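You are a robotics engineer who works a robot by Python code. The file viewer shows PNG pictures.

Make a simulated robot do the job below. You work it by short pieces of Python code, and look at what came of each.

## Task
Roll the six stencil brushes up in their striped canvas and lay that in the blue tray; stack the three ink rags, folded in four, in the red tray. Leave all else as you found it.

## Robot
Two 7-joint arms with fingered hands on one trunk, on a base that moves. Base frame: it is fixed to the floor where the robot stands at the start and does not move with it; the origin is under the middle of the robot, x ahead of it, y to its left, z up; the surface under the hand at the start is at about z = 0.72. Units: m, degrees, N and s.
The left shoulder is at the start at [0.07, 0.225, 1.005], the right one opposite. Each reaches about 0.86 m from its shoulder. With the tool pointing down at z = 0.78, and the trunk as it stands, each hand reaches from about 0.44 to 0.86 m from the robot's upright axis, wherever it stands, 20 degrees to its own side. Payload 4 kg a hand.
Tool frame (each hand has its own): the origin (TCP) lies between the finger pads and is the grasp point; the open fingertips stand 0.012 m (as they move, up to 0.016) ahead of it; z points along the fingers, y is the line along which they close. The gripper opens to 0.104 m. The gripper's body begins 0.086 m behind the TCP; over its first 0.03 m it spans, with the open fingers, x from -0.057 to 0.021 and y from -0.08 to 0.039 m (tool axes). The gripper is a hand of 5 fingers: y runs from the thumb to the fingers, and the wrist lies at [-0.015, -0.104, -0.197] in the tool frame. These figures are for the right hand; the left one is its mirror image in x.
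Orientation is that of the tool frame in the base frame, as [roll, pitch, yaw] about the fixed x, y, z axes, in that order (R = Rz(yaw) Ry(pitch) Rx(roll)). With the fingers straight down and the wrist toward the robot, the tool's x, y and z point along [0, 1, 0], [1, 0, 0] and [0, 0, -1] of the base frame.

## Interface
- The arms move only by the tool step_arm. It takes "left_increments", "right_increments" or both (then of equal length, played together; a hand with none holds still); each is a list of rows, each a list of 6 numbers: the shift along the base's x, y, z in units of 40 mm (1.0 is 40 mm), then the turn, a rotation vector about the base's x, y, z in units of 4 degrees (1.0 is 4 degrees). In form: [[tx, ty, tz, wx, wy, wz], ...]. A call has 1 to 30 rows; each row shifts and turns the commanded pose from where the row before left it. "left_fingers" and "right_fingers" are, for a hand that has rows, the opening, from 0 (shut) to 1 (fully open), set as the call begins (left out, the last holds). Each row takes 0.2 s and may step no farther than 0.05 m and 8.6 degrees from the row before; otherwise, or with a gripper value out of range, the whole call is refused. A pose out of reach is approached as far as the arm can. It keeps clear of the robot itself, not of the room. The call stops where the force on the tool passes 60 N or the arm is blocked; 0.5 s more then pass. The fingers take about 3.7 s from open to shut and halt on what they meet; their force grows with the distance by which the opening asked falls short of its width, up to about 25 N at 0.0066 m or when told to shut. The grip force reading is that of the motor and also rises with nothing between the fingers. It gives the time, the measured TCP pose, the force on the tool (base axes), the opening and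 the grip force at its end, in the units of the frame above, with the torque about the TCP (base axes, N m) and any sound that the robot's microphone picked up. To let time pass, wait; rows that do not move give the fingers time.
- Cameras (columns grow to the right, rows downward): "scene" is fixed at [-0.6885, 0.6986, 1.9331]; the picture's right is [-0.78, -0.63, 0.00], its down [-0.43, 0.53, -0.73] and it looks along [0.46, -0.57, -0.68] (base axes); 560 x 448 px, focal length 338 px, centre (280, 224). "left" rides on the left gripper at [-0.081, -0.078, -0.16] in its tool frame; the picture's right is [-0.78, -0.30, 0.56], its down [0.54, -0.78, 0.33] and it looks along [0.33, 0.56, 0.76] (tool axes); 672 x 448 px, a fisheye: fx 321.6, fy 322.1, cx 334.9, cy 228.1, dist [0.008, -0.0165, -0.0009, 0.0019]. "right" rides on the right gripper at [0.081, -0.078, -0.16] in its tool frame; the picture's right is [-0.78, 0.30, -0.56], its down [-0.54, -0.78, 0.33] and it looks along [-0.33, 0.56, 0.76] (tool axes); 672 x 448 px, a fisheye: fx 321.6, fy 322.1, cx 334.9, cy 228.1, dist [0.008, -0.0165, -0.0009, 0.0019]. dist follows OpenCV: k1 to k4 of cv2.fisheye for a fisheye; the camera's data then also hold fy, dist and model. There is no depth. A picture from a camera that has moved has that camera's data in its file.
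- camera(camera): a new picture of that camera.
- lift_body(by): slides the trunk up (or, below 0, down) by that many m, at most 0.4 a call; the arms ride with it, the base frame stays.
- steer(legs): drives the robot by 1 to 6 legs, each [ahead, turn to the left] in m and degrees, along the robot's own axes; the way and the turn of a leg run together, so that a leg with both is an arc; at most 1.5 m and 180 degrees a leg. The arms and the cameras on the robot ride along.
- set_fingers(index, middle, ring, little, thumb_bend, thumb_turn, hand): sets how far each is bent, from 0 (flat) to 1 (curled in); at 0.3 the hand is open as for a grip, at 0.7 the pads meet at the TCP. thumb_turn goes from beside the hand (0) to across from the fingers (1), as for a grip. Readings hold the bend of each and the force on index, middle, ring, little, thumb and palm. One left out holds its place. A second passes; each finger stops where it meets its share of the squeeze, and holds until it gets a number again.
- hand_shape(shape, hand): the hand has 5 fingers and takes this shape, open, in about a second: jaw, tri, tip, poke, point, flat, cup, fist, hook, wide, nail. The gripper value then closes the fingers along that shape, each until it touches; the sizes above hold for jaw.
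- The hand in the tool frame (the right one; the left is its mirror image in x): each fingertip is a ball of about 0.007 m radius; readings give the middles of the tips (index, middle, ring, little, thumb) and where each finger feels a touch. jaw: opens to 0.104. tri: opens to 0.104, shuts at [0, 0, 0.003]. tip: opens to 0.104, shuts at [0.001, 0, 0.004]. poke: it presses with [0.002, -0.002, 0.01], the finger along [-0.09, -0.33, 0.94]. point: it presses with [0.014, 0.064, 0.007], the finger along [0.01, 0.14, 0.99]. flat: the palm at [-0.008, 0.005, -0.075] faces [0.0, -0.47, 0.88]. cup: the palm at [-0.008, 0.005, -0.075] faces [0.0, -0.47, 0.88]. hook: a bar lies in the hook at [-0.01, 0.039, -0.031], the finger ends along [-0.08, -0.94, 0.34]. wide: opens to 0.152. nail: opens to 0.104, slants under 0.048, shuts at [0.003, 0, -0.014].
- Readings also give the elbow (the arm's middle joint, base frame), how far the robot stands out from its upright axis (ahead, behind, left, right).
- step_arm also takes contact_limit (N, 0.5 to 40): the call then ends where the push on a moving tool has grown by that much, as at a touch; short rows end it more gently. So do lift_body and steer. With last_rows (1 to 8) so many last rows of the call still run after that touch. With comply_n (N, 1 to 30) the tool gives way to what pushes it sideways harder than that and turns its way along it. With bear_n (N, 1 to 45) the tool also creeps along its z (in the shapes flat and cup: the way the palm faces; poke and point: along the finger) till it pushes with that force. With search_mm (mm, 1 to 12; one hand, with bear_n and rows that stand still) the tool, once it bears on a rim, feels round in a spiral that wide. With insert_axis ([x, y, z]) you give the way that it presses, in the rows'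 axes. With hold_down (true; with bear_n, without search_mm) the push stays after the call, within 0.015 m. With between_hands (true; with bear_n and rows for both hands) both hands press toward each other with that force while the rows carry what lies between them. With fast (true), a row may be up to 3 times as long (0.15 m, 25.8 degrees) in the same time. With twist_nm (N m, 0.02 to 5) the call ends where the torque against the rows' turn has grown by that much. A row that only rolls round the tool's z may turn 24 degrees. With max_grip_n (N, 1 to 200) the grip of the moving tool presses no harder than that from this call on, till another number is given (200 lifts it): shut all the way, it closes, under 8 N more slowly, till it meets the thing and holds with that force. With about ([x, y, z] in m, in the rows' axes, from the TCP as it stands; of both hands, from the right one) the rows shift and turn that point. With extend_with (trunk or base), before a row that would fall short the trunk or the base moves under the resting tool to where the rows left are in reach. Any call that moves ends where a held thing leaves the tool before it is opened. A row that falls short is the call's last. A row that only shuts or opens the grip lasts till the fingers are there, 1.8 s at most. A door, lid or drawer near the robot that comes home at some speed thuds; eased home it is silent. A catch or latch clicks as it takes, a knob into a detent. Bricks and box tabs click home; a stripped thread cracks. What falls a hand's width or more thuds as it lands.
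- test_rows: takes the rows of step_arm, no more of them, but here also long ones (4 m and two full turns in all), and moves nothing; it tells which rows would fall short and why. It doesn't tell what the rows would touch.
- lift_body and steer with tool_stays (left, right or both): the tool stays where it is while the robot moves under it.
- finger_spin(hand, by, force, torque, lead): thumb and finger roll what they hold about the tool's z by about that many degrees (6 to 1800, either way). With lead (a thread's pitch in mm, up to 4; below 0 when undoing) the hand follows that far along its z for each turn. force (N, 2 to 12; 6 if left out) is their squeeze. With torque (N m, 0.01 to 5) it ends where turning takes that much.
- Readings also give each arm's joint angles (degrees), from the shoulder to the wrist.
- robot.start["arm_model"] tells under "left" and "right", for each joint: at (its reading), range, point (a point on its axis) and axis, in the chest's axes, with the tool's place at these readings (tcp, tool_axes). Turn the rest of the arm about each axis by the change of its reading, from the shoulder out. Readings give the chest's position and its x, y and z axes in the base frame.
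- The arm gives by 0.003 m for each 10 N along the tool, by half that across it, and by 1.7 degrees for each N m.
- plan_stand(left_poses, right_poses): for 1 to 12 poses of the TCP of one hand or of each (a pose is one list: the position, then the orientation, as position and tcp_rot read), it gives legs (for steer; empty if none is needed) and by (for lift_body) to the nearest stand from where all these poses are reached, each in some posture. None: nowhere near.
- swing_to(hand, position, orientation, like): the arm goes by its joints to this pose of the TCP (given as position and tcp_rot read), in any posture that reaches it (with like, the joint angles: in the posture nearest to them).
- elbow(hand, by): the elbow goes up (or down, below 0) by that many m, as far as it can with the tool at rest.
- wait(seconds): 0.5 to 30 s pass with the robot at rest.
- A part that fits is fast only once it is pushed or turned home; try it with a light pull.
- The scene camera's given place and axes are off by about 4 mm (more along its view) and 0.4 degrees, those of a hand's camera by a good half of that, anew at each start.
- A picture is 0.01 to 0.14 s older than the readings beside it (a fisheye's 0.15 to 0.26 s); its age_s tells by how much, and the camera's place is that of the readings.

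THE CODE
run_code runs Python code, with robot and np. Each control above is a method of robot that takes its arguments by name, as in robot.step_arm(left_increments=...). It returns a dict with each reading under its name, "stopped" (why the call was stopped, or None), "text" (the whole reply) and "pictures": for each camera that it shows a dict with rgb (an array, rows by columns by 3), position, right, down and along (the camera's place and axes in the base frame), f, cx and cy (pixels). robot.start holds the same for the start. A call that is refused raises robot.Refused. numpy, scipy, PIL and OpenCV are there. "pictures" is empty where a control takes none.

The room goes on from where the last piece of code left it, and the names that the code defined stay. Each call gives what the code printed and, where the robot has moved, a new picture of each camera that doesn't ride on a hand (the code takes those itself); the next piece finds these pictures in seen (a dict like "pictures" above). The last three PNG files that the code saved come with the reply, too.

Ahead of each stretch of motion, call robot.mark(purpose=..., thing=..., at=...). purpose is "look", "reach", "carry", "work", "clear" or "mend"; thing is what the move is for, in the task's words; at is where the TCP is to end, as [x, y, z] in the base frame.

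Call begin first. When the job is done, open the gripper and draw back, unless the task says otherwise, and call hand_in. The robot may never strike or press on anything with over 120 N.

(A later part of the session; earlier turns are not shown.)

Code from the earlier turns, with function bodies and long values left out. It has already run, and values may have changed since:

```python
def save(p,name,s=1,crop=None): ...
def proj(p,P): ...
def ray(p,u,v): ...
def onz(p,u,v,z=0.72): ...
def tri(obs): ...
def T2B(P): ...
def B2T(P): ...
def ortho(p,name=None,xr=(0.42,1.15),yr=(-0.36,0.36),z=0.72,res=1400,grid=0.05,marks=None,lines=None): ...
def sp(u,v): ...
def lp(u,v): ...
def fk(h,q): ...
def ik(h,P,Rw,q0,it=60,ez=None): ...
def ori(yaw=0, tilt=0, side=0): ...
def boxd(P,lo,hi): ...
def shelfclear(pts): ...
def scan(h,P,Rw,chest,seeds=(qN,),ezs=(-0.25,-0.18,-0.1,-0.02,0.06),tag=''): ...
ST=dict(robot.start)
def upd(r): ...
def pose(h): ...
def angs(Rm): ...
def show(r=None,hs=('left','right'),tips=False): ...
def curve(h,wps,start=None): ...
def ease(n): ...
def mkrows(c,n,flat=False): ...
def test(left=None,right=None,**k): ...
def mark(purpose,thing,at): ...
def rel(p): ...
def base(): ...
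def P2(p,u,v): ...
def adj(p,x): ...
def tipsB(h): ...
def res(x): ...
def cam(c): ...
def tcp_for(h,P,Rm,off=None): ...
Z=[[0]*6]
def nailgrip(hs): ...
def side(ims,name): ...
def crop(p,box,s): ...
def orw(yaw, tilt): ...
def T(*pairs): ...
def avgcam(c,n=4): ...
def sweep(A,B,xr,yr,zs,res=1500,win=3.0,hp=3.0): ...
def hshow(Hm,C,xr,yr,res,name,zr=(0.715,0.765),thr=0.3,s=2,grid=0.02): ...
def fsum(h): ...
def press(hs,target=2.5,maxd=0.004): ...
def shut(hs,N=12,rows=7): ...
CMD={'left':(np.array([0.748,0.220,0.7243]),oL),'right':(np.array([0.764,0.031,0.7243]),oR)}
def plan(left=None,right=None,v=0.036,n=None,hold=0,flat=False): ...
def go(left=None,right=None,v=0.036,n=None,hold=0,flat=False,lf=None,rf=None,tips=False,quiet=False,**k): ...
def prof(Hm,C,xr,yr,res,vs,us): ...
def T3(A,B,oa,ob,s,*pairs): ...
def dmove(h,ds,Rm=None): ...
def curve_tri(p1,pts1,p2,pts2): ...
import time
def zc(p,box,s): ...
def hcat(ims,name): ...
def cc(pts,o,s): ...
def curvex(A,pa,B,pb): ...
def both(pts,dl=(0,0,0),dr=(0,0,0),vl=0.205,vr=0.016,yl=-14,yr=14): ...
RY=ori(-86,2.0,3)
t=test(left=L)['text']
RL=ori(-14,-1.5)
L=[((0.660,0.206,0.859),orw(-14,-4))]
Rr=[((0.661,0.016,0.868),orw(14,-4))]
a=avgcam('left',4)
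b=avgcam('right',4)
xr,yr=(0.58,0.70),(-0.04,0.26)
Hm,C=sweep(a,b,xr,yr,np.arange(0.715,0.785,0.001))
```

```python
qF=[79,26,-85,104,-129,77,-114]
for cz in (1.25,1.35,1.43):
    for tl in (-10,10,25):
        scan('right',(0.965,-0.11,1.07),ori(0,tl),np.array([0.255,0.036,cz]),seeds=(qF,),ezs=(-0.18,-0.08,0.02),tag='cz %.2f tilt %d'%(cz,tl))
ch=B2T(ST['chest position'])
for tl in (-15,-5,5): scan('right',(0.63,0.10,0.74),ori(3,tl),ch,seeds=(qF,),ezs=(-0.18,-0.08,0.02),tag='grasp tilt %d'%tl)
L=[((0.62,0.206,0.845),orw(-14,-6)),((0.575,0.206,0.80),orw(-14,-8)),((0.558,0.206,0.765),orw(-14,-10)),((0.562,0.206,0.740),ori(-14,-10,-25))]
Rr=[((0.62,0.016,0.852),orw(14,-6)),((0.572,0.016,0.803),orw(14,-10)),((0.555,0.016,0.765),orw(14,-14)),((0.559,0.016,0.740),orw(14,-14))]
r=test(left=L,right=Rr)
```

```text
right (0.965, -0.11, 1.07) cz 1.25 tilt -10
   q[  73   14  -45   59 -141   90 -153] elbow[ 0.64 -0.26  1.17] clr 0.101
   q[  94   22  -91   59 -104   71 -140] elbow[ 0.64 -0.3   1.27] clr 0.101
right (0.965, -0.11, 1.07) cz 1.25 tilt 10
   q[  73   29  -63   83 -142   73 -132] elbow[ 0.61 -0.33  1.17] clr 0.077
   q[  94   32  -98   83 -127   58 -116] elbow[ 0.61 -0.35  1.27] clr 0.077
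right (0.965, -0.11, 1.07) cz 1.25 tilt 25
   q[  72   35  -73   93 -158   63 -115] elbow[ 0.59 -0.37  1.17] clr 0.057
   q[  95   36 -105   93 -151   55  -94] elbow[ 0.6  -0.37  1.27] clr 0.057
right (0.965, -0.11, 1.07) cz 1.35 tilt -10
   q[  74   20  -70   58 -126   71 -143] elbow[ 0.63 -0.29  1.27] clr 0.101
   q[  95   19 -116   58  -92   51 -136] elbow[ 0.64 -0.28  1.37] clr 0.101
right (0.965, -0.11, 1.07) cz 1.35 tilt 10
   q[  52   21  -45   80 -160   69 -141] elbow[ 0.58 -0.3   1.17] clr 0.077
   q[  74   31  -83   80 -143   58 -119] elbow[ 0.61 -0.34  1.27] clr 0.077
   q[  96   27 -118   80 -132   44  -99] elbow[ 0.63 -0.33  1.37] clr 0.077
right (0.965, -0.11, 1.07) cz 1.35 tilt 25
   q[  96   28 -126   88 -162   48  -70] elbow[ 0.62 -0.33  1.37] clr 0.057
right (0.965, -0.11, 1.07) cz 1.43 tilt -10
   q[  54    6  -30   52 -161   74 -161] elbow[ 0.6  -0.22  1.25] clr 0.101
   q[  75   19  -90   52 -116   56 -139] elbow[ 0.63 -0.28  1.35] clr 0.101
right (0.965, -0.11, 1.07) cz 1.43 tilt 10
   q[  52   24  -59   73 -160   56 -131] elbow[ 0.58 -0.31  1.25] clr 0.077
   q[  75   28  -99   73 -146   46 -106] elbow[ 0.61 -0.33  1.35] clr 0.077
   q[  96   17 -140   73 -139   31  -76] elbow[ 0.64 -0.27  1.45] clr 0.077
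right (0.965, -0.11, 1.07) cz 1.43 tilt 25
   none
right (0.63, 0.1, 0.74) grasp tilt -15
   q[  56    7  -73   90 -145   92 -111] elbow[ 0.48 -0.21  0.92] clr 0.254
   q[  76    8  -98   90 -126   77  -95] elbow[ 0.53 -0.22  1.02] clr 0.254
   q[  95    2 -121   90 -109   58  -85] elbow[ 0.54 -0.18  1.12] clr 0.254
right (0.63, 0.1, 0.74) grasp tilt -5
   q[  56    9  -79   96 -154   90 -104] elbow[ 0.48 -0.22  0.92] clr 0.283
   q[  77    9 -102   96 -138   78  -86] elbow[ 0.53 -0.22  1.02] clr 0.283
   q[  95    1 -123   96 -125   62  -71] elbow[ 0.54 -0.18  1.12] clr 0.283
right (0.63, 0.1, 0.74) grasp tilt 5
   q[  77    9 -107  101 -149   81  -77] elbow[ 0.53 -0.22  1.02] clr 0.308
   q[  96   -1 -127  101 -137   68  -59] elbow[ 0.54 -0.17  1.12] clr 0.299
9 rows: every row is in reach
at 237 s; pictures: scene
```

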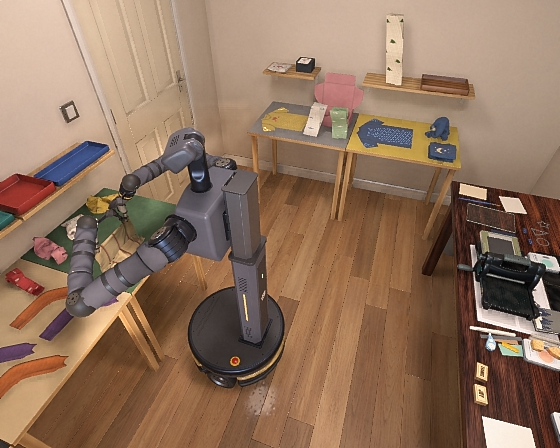

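```python
mark('work','striped canvas, outer turn',(0.549,0.016,0.738))
L=[((0.628,0.206,0.860),orw(-14,-5)),((0.597,0.206,0.848),orw(-14,-6)),((0.561,0.206,0.810),ori(-14,-8,-8)),((0.548,0.206,0.762),ori(-14,-10,-20)),((0.551,0.206,0.740),ori(-14,-10,-25))]
Rr=[((0.632,0.016,0.868),orw(14,-5)),((0.601,0.016,0.856),orw(14,-7)),((0.561,0.016,0.815),orw(14,-11)),((0.546,0.016,0.762),orw(14,-14)),((0.549,0.016,0.738),orw(14,-14))]
r=test(left=L,right=Rr,v=0.02)
if 'every row is in reach' in r['text']:
    go(left=L,right=Rr,v=0.02)
    time.sleep(0.3)
    a=avgcam('left',3); b=avgcam('right',3)
    save(b,'r.png',2)
    ortho(a,'oa.png',xr=(0.52,0.70),yr=(-0.05,0.27),z=0.74,res=4000,grid=0.02)
    ortho(b,'ob.png',xr=(0.52,0.70),yr=(-0.05,0.27),z=0.74,res=4000,grid=0.02)
    print(B2T(a['position']),B2T(b['position']))
```

```text
13 rows: every row is in reach
left [0.5511 0.206  0.7398] [-14.3  -9.9 -24.7] F [4.5, 1.2, -3.8] w 0.0 gf 12.2 [0.0, 0.0, 0.0, 0.0, 0.1, 0.0] q [ 35  65 -60 122  58 -48  50] elb [0.31 0.55 0.97]
right [0.5493 0.0163 0.7377] [ 14.2 -13.3   3.1] F [-1.0, 1.6, -0.3] w 0.0 gf 12.3 [0.0, 0.0, 0.0, 0.0, 0.0, 0.0] q [  68   28  -94  117 -137   79 -100] elb [ 0.48 -0.33  0.98]
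t 239.9
[0.5064937  0.20942082 0.92712152] [0.49261669 0.07749221 0.92132379]
at 243 s; pictures: scene, r.png, oa.png, ob.png
```

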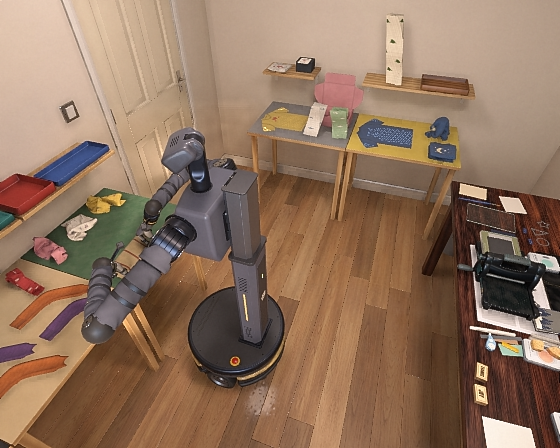

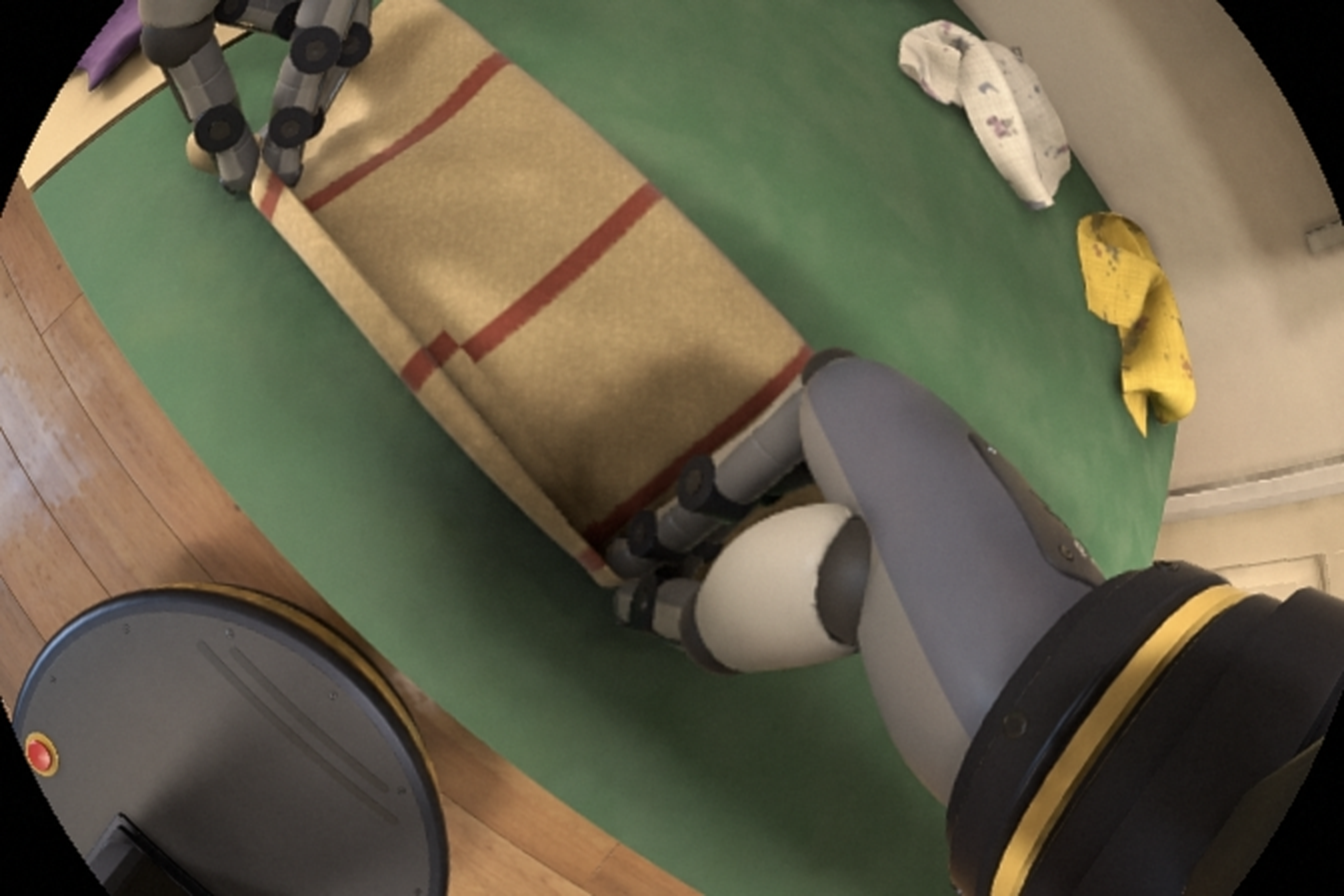

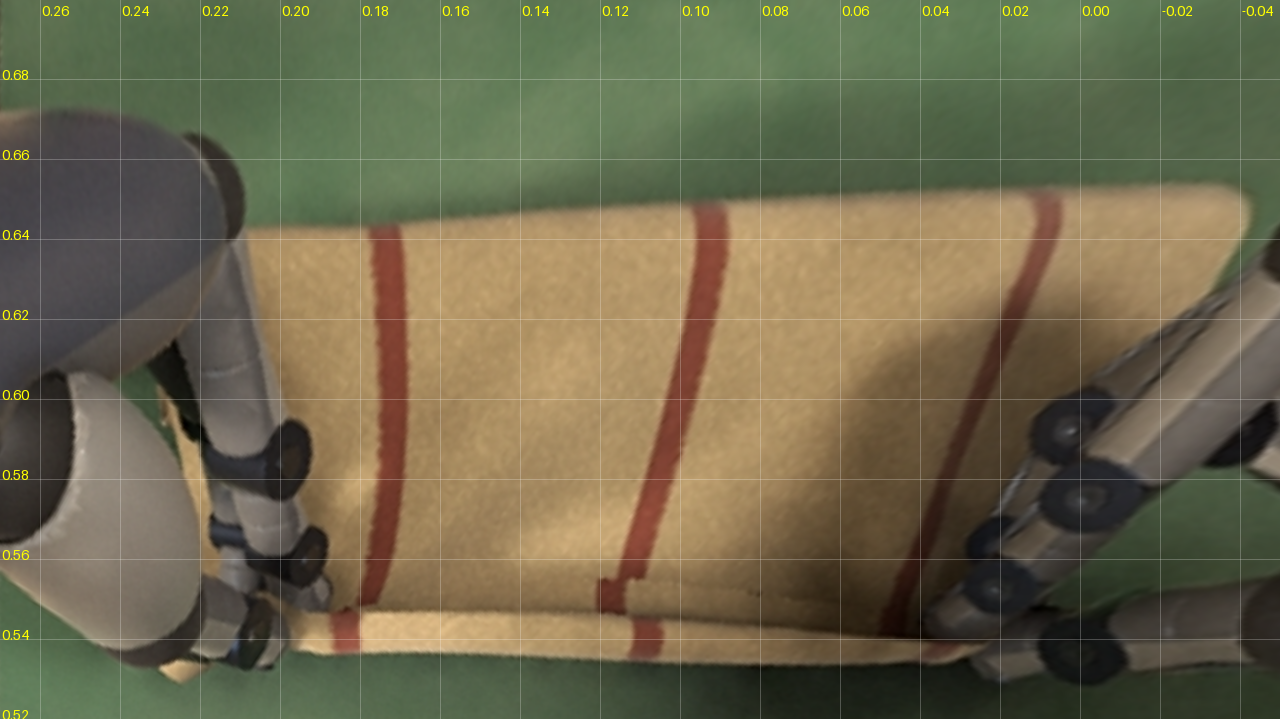

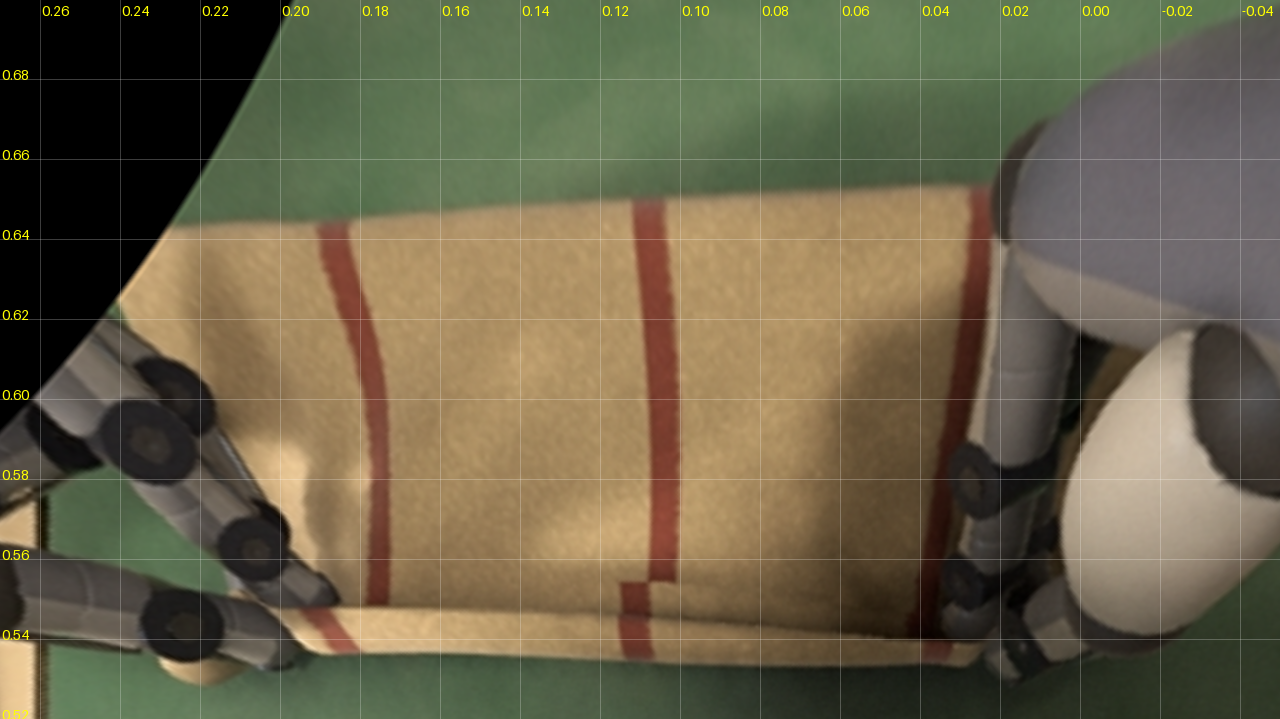

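```python
a=avgcam('left',5); b=avgcam('right',5)
xr,yr=(0.52,0.68),(-0.04,0.26)
Hm,C=sweep(a,b,xr,yr,np.arange(0.715,0.785,0.001))
prof(Hm,C,xr,yr,1500,[0.175,0.14,0.105,0.07,0.04],np.arange(0.535,0.655,0.005))
hshow(Hm,C,xr,yr,1500,'h.png',zr=(0.715,0.77))
s=avgcam('scene',4); zc(s,(90,200,200,310),8).save('s.png')
g=[((0.56,0.018,0.775),orw(14,-12)),((0.60,0.07,0.80),ori(8,-8)),((0.613,0.10,0.775),ori(3,-5)),((0.613,0.10,0.736),ori(3,-5))]
r=test(right=g)
```

```text
u      535  540  545  550  555  560  565  570  575  580  585  590  595  600  605  610  615  620  625  630  635  640  645  650
0.175   19   20   31   29   18   19   21   22   22   23   24   24   25   27   28   30   32   35   36   35   35   30   25   21
0.140   20   18   23   22   10   10   12   16   18   24   25   28   30   32   34   35   36   37   38   36   33   32   28   24
0.105   21   24   24   10   10    9   10   12   14   17   19   22   24   27   30   32   34   37   38   39   25   35   30   25
0.070   16   14   12    5   -4   49   10   12   23   17   19   23   24   27   29   32   34   37   38   39   34   31   30   26
0.040   14   14   10    9   11   13   15   17   19   20   21   23   24   26   28   31   33   35   38   39   37   33   31   28
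8 rows: every row is in reach
at 253 s; pictures: scene, h.png, s.png
```

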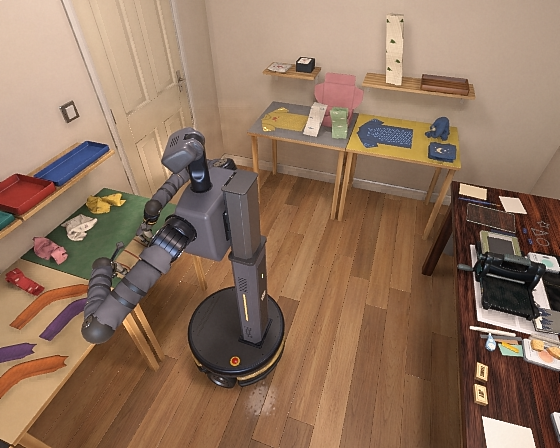

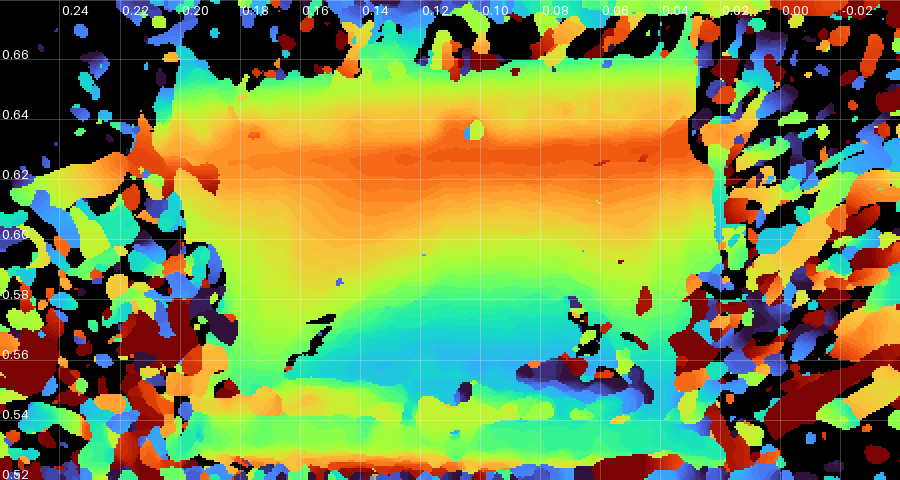

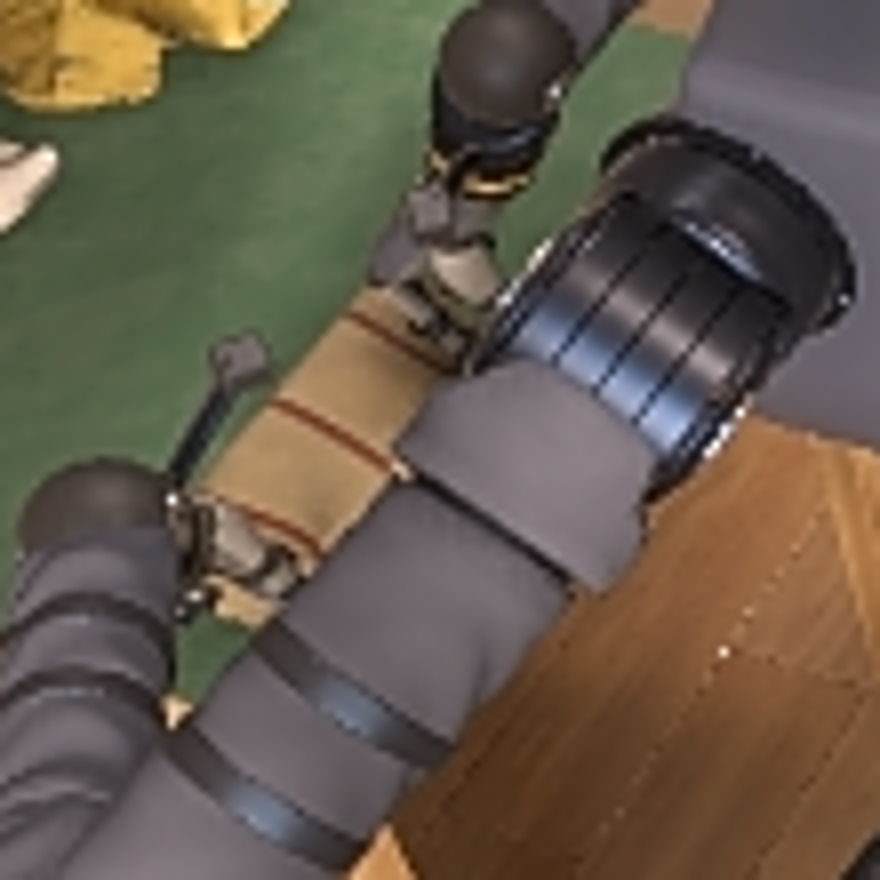

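```python
mark('reach','roll of brushes',(0.620,0.102,0.736))
RG=ori(3,-3)
g=[((0.551,0.019,0.772),orw(14,-13)),((0.588,0.065,0.795),ori(8,-8)),((0.620,0.102,0.785),RG)]
go(right=g,n=11,rf=0.76,quiet=True)
go(right=[((0.620,0.102,0.7365),RG)],n=4,tips=True)
b=cam('right');a=cam('left')
save(a,'l.png',2);save(b,'r.png',2)
```

```text
right [0.6205 0.102  0.7364] [ 2.7 -2.9  0.1] F [1.4, -0.7, -0.1] w 0.0787 gf 0.1 [0.0, 0.0, 0.1, 0.0, 0.0, 0.1] q [  69    9  -95   98 -146   84  -89] elb [ 0.51 -0.23  0.98]
   tips [[0.0084, 0.0463, 0.004], [-0.009, 0.0469, 0.0039], [-0.0251, -0.0067, -0.0547], [-0.0365, -0.0085, -0.061], [0.0003, -0.0473, 0.0031]] [0.4, 0.39, 0.95, 0.96, 0.4, 0.99]
t 257.0
at 257 s; pictures: scene, l.png, r.png
```

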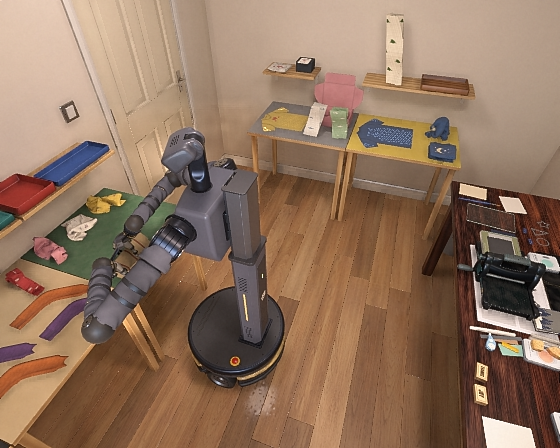

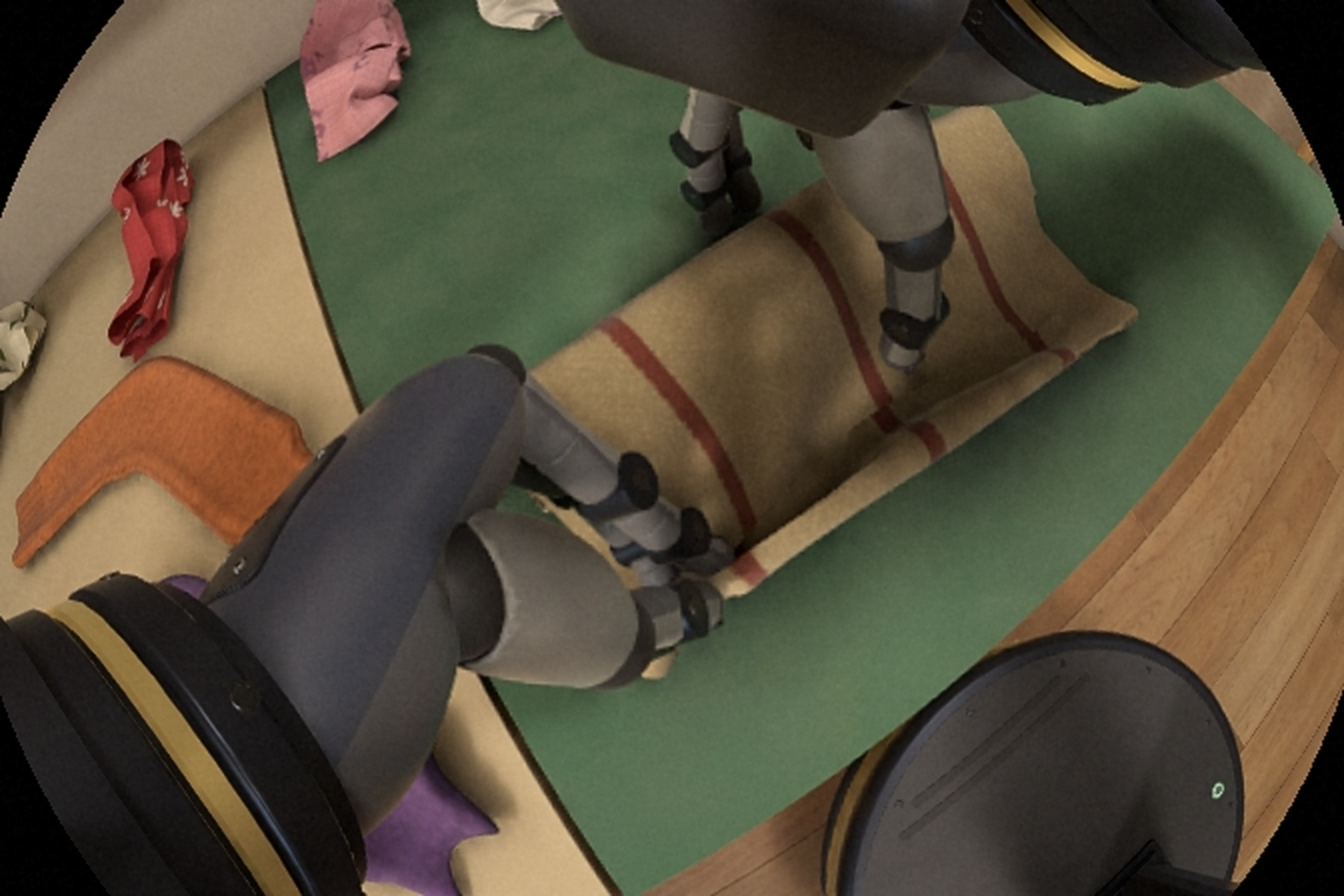

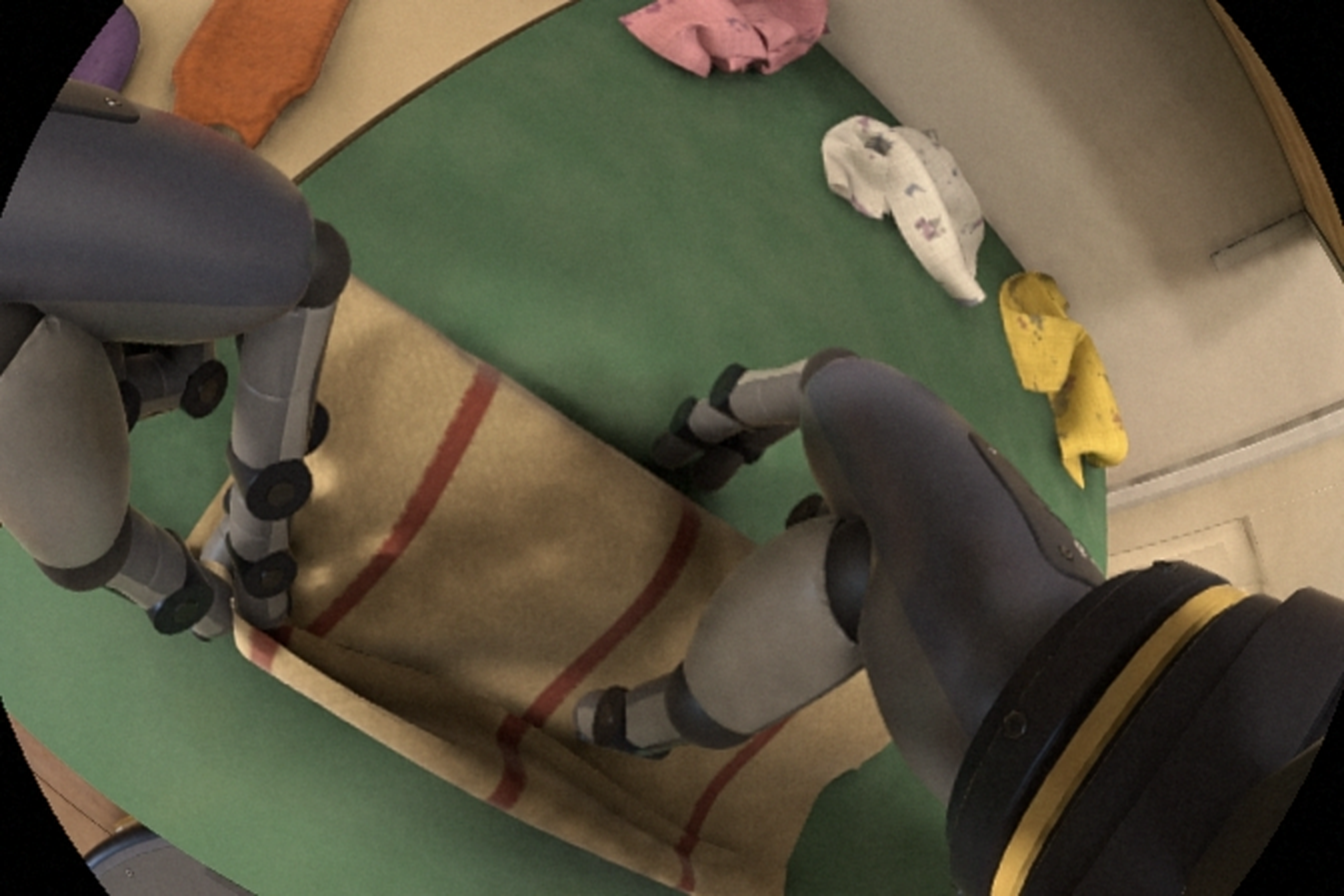

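```python
r=robot.step_arm(right_increments=Z*3,right_fingers=0.56,max_grip_n=9);show(r,('right',),tips=True)
r=robot.step_arm(right_increments=Z*6,left_increments=Z*6,right_fingers=0.25,left_fingers=0.2,max_grip_n=9);show(r,tips=True)
time.sleep(0.3)
b=avgcam('right',2);a=avgcam('left',2)
save(a,'l.png',2);save(b,'r.png',2)
```

```text
right [0.6201 0.102  0.7366] [ 2.7 -2.9  0.1] F [1.3, -1.0, -0.2] w 0.0575 gf 0.0 [0.0, 0.1, 0.0, 0.1, 0.0, 0.0] q [  69    9  -95   98 -146   84  -89] elb [ 0.51 -0.23  0.98]
   tips [[0.0098, 0.0356, 0.0035], [-0.0095, 0.0362, 0.0046], [-0.0251, -0.0067, -0.0547], [-0.0367, -0.0077, -0.0616], [-0.0003, -0.0376, 0.0029]] [0.48, 0.48, 0.95, 0.96, 0.48, 1.0]
t 258.4
left [0.5509 0.2063 0.7401] [-14.3  -9.9 -24.7] F [3.8, 3.5, -4.7] w 0.0198 gf 0.1 [0.0, 0.0, 0.0, 0.0, 0.0, 0.1] q [ 35  65 -60 122  58 -48  50] elb [0.31 0.55 0.97]
   tips [[-0.0078, 0.0178, 0.0039], [0.0092, 0.0177, 0.0046], [0.0257, -0.0075, -0.055], [0.0361, -0.0083, -0.0619], [-0.0001, -0.0187, 0.0032]] [0.62, 0.62, 0.95, 0.96, 0.62, 1.0]
right [0.6203 0.1023 0.7389] [ 2.7 -2.9  0.1] F [0.2, -0.9, 3.3] w 0.0344 gf 5.2 [0.1, 1.1, 0.1, 0.0, 0.4, 0.0] q [  69    9  -95   98 -146   84  -89] elb [ 0.51 -0.23  0.98]
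   tips [[0.0097, 0.0235, 0.0038], [-0.0081, 0.0227, 0.0036], [-0.0246, -0.0061, -0.0625], [-0.0361, -0.007, -0.0671], [-0.0005, -0.0239, 0.0033]] [0.58, 0.58, 0.99, 1.0, 0.56, 1.0]
t 260.4
at 261 s; pictures: scene, l.png, r.png
```

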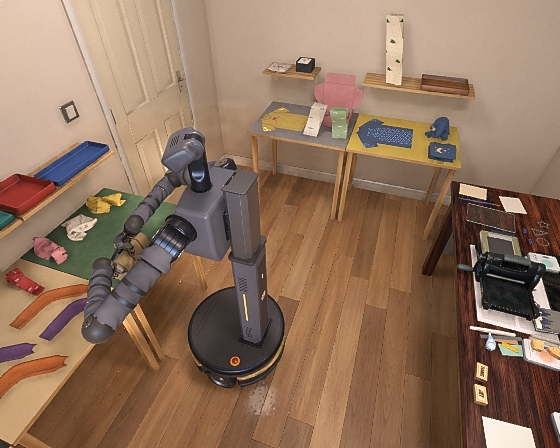

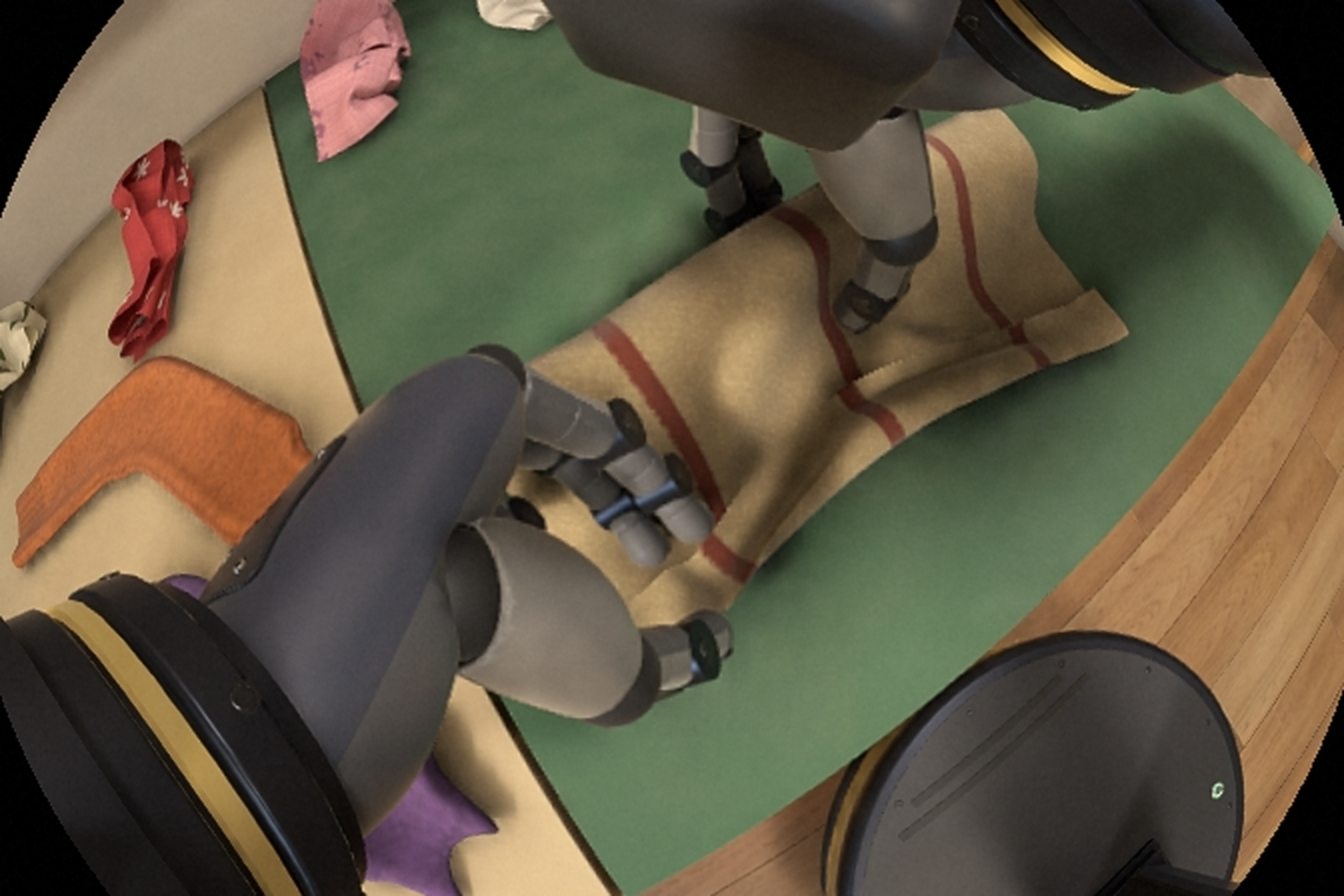

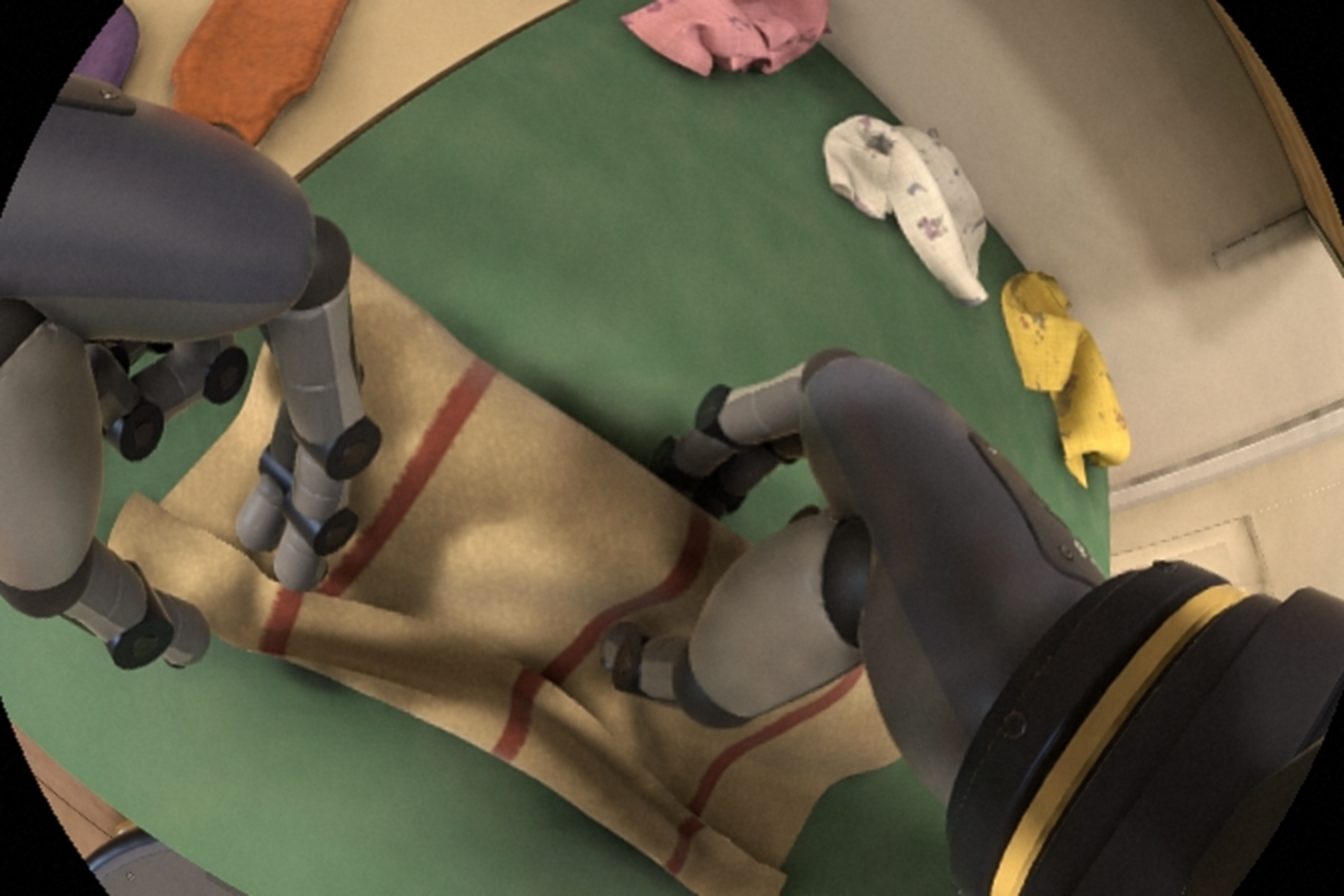

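```python
mark('clear','striped canvas',(0.545,0.26,0.81))
CMD.pop('left',None)
La=plan(left=[((0.548,0.215,0.775),ori(-14,-10,-25)),((0.545,0.265,0.815),ori(-14,-10,-25))],n=5)
r=robot.step_arm(left_increments=La['left_increments'],right_increments=Z*5,right_fingers=0.0,max_grip_n=11);show(r,tips=True)
mark('carry','roll of brushes',(0.62,0.10,0.80))
CMD.pop('right',None)
go(right=[((0.620,0.100,0.80),RG)],v=0.014,tips=True,hold=2)
time.sleep(0.3)
b=avgcam('right',2);a=avgcam('left',2)
save(a,'l.png',2);save(b,'r.png',2)
```

```text
left [0.5446 0.2647 0.8151] [-13.8 -10.3 -25. ] F [2.9, 2.0, -4.8] w 0.0198 gf 0.1 [0.0, 0.0, 0.1, 0.0, 0.1, 0.0] q [ 39  79 -53 126  78 -49  40] elb [0.27 0.58 1.04]
   tips [[-0.0078, 0.0178, 0.0039], [0.0092, 0.0177, 0.0046], [0.0257, -0.0075, -0.055], [0.0361, -0.0083, -0.0619], [-0.0001, -0.0187, 0.0032]] [0.62, 0.62, 0.95, 0.96, 0.62, 1.0]
right [0.6201 0.1024 0.739 ] [ 2.8 -2.9  0.1] F [-0.4, -1.3, 3.9] w 0.0344 gf 5.2 [0.1, 1.0, 0.0, 0.0, 0.4, 0.0] q [  69    9  -95   98 -146   84  -89] elb [ 0.51 -0.23  0.98]
   tips [[0.0097, 0.0235, 0.0038], [-0.0081, 0.0227, 0.0036], [-0.0246, -0.0066, -0.0606], [-0.0369, -0.0074, -0.0658], [-0.0005, -0.0239, 0.0033]] [0.58, 0.58, 0.99, 0.99, 0.57, 1.0]
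t 262.0
STOPPED stopped in row 6 (right hand): the held thing left the tool; the commanded pose is now the measured one
right [0.62   0.0989 0.7939] [ 2.8 -2.9  0.1] F [0.8, 0.0, -1.3] w 0.0125 gf 0.1 [0.1, 0.0, 0.1, 0.0, 0.0, 0.1] q [  73   10  -91  103 -141   90  -91] elb [ 0.52 -0.23  1.  ]
   tips [[0.0085, 0.013, 0.0035], [-0.0087, 0.0127, 0.0037], [-0.0247, -0.0067, -0.0573], [-0.0359, -0.0088, -0.0633], [0.0001, -0.0117, 0.002]] [0.65, 0.66, 0.96, 0.97, 0.65, 1.0]
t 263.6
at 264 s; pictures: scene, l.png, r.png
```

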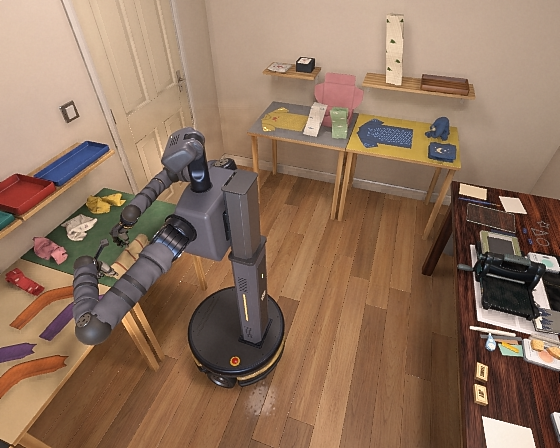

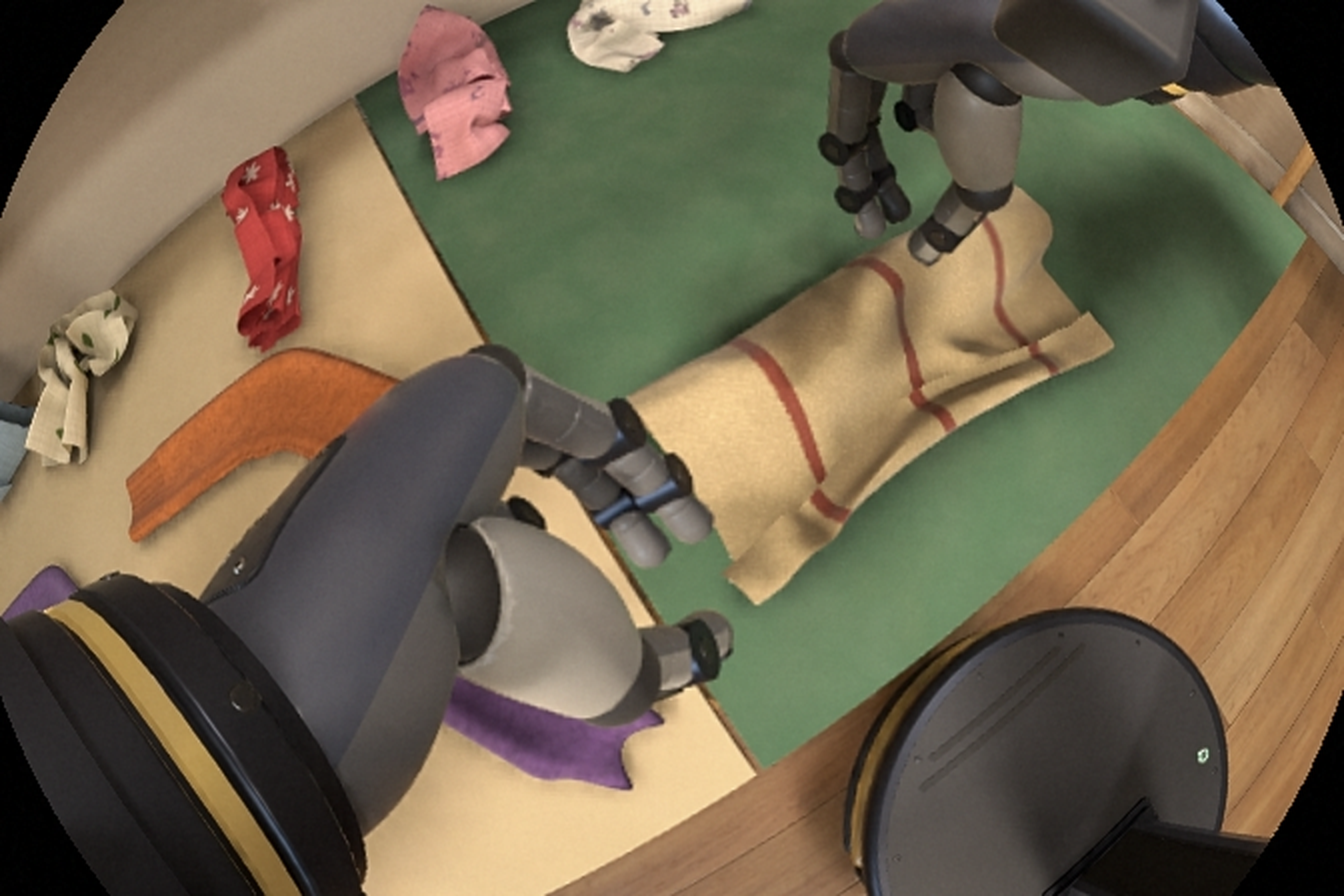

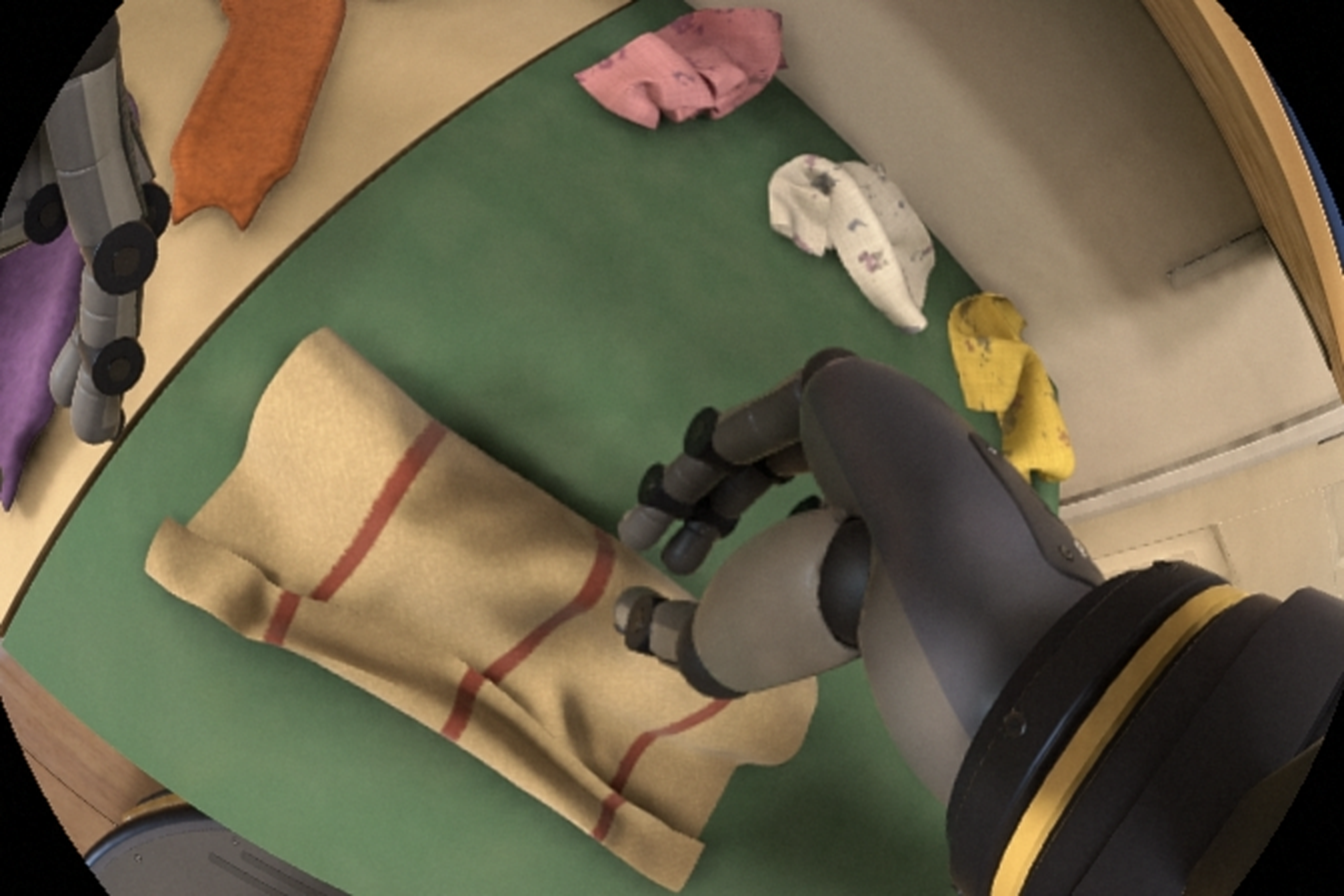

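```python
a=avgcam('left',6); b=avgcam('right',6)
print(B2T(a['position']),B2T(b['position']))
ortho(a,'oa.png',xr=(0.52,0.70),yr=(-0.05,0.27),z=0.735,res=4000,grid=0.02)
ortho(b,'ob.png',xr=(0.52,0.70),yr=(-0.05,0.27),z=0.735,res=4000,grid=0.02)
xr,yr=(0.52,0.68),(-0.04,0.26)
Hm,C=sweep(a,b,xr,yr,np.arange(0.715,0.785,0.001))
prof(Hm,C,xr,yr,1500,[0.21,0.175,0.14,0.12,0.105,0.085,0.07,0.04,0.01],np.arange(0.535,0.665,0.005))
hshow(Hm,C,xr,yr,1500,'h.png',zr=(0.715,0.77))
```

```text
[0.50139373 0.26888047 1.00261426] [0.54426326 0.17750534 0.96320634]
u      535  540  545  550  555  560  565  570  575  580  585  590  595  600  605  610  615  620  625  630  635  640  645  650  655  660
0.210    2    4    8    9    7    2   -2   15    2    4   19    9   55   13   28   32   49   35   35   34   29   21   16   14   11    2
0.175    3   -2   -5   -1   -1    4    6    7   10   14   18   25   29   35   38   41   41   39   37   33   29   55   16   12    6   -2
0.140   11    3    0    1    3    0   -5   -4    6   26    8   61   60   56   49   44   44   42   32   28   28   19   13    5    5   -1
0.120   19    1    0    0   15   13    6    7    7   10   15   21   23    7   44   46   44   47   44   34   30   23   15   12    8    9
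0.105    4    3    1    3   10    7    2    2    4   11   16   19   23   31   46   47   47   46   45   42   35   29   25   15   10    2
0.085    5    3    3    4    7    2   -1    0    8   10   11   13   13    5   21   53   59   62   56   42   29    8    8    4   20   19
0.070    4    3    3    8    3    1    6    7    6    4    4    3    5   20    8   53   61   33   47   44   36   24   19   30   35   51
0.040    5    9    8    6    5    5    7    5    6   10   28   35   39   37   45   63   60   63   49   10   29   62   28   -4   -5   19
0.010    6    1    5    2    2    2    4    4    4   33   55   52   47   29   38   34   24   19   32   27   18   10   -3   48   46   63
at 264 s; pictures: oa.png, ob.png, h.png
```

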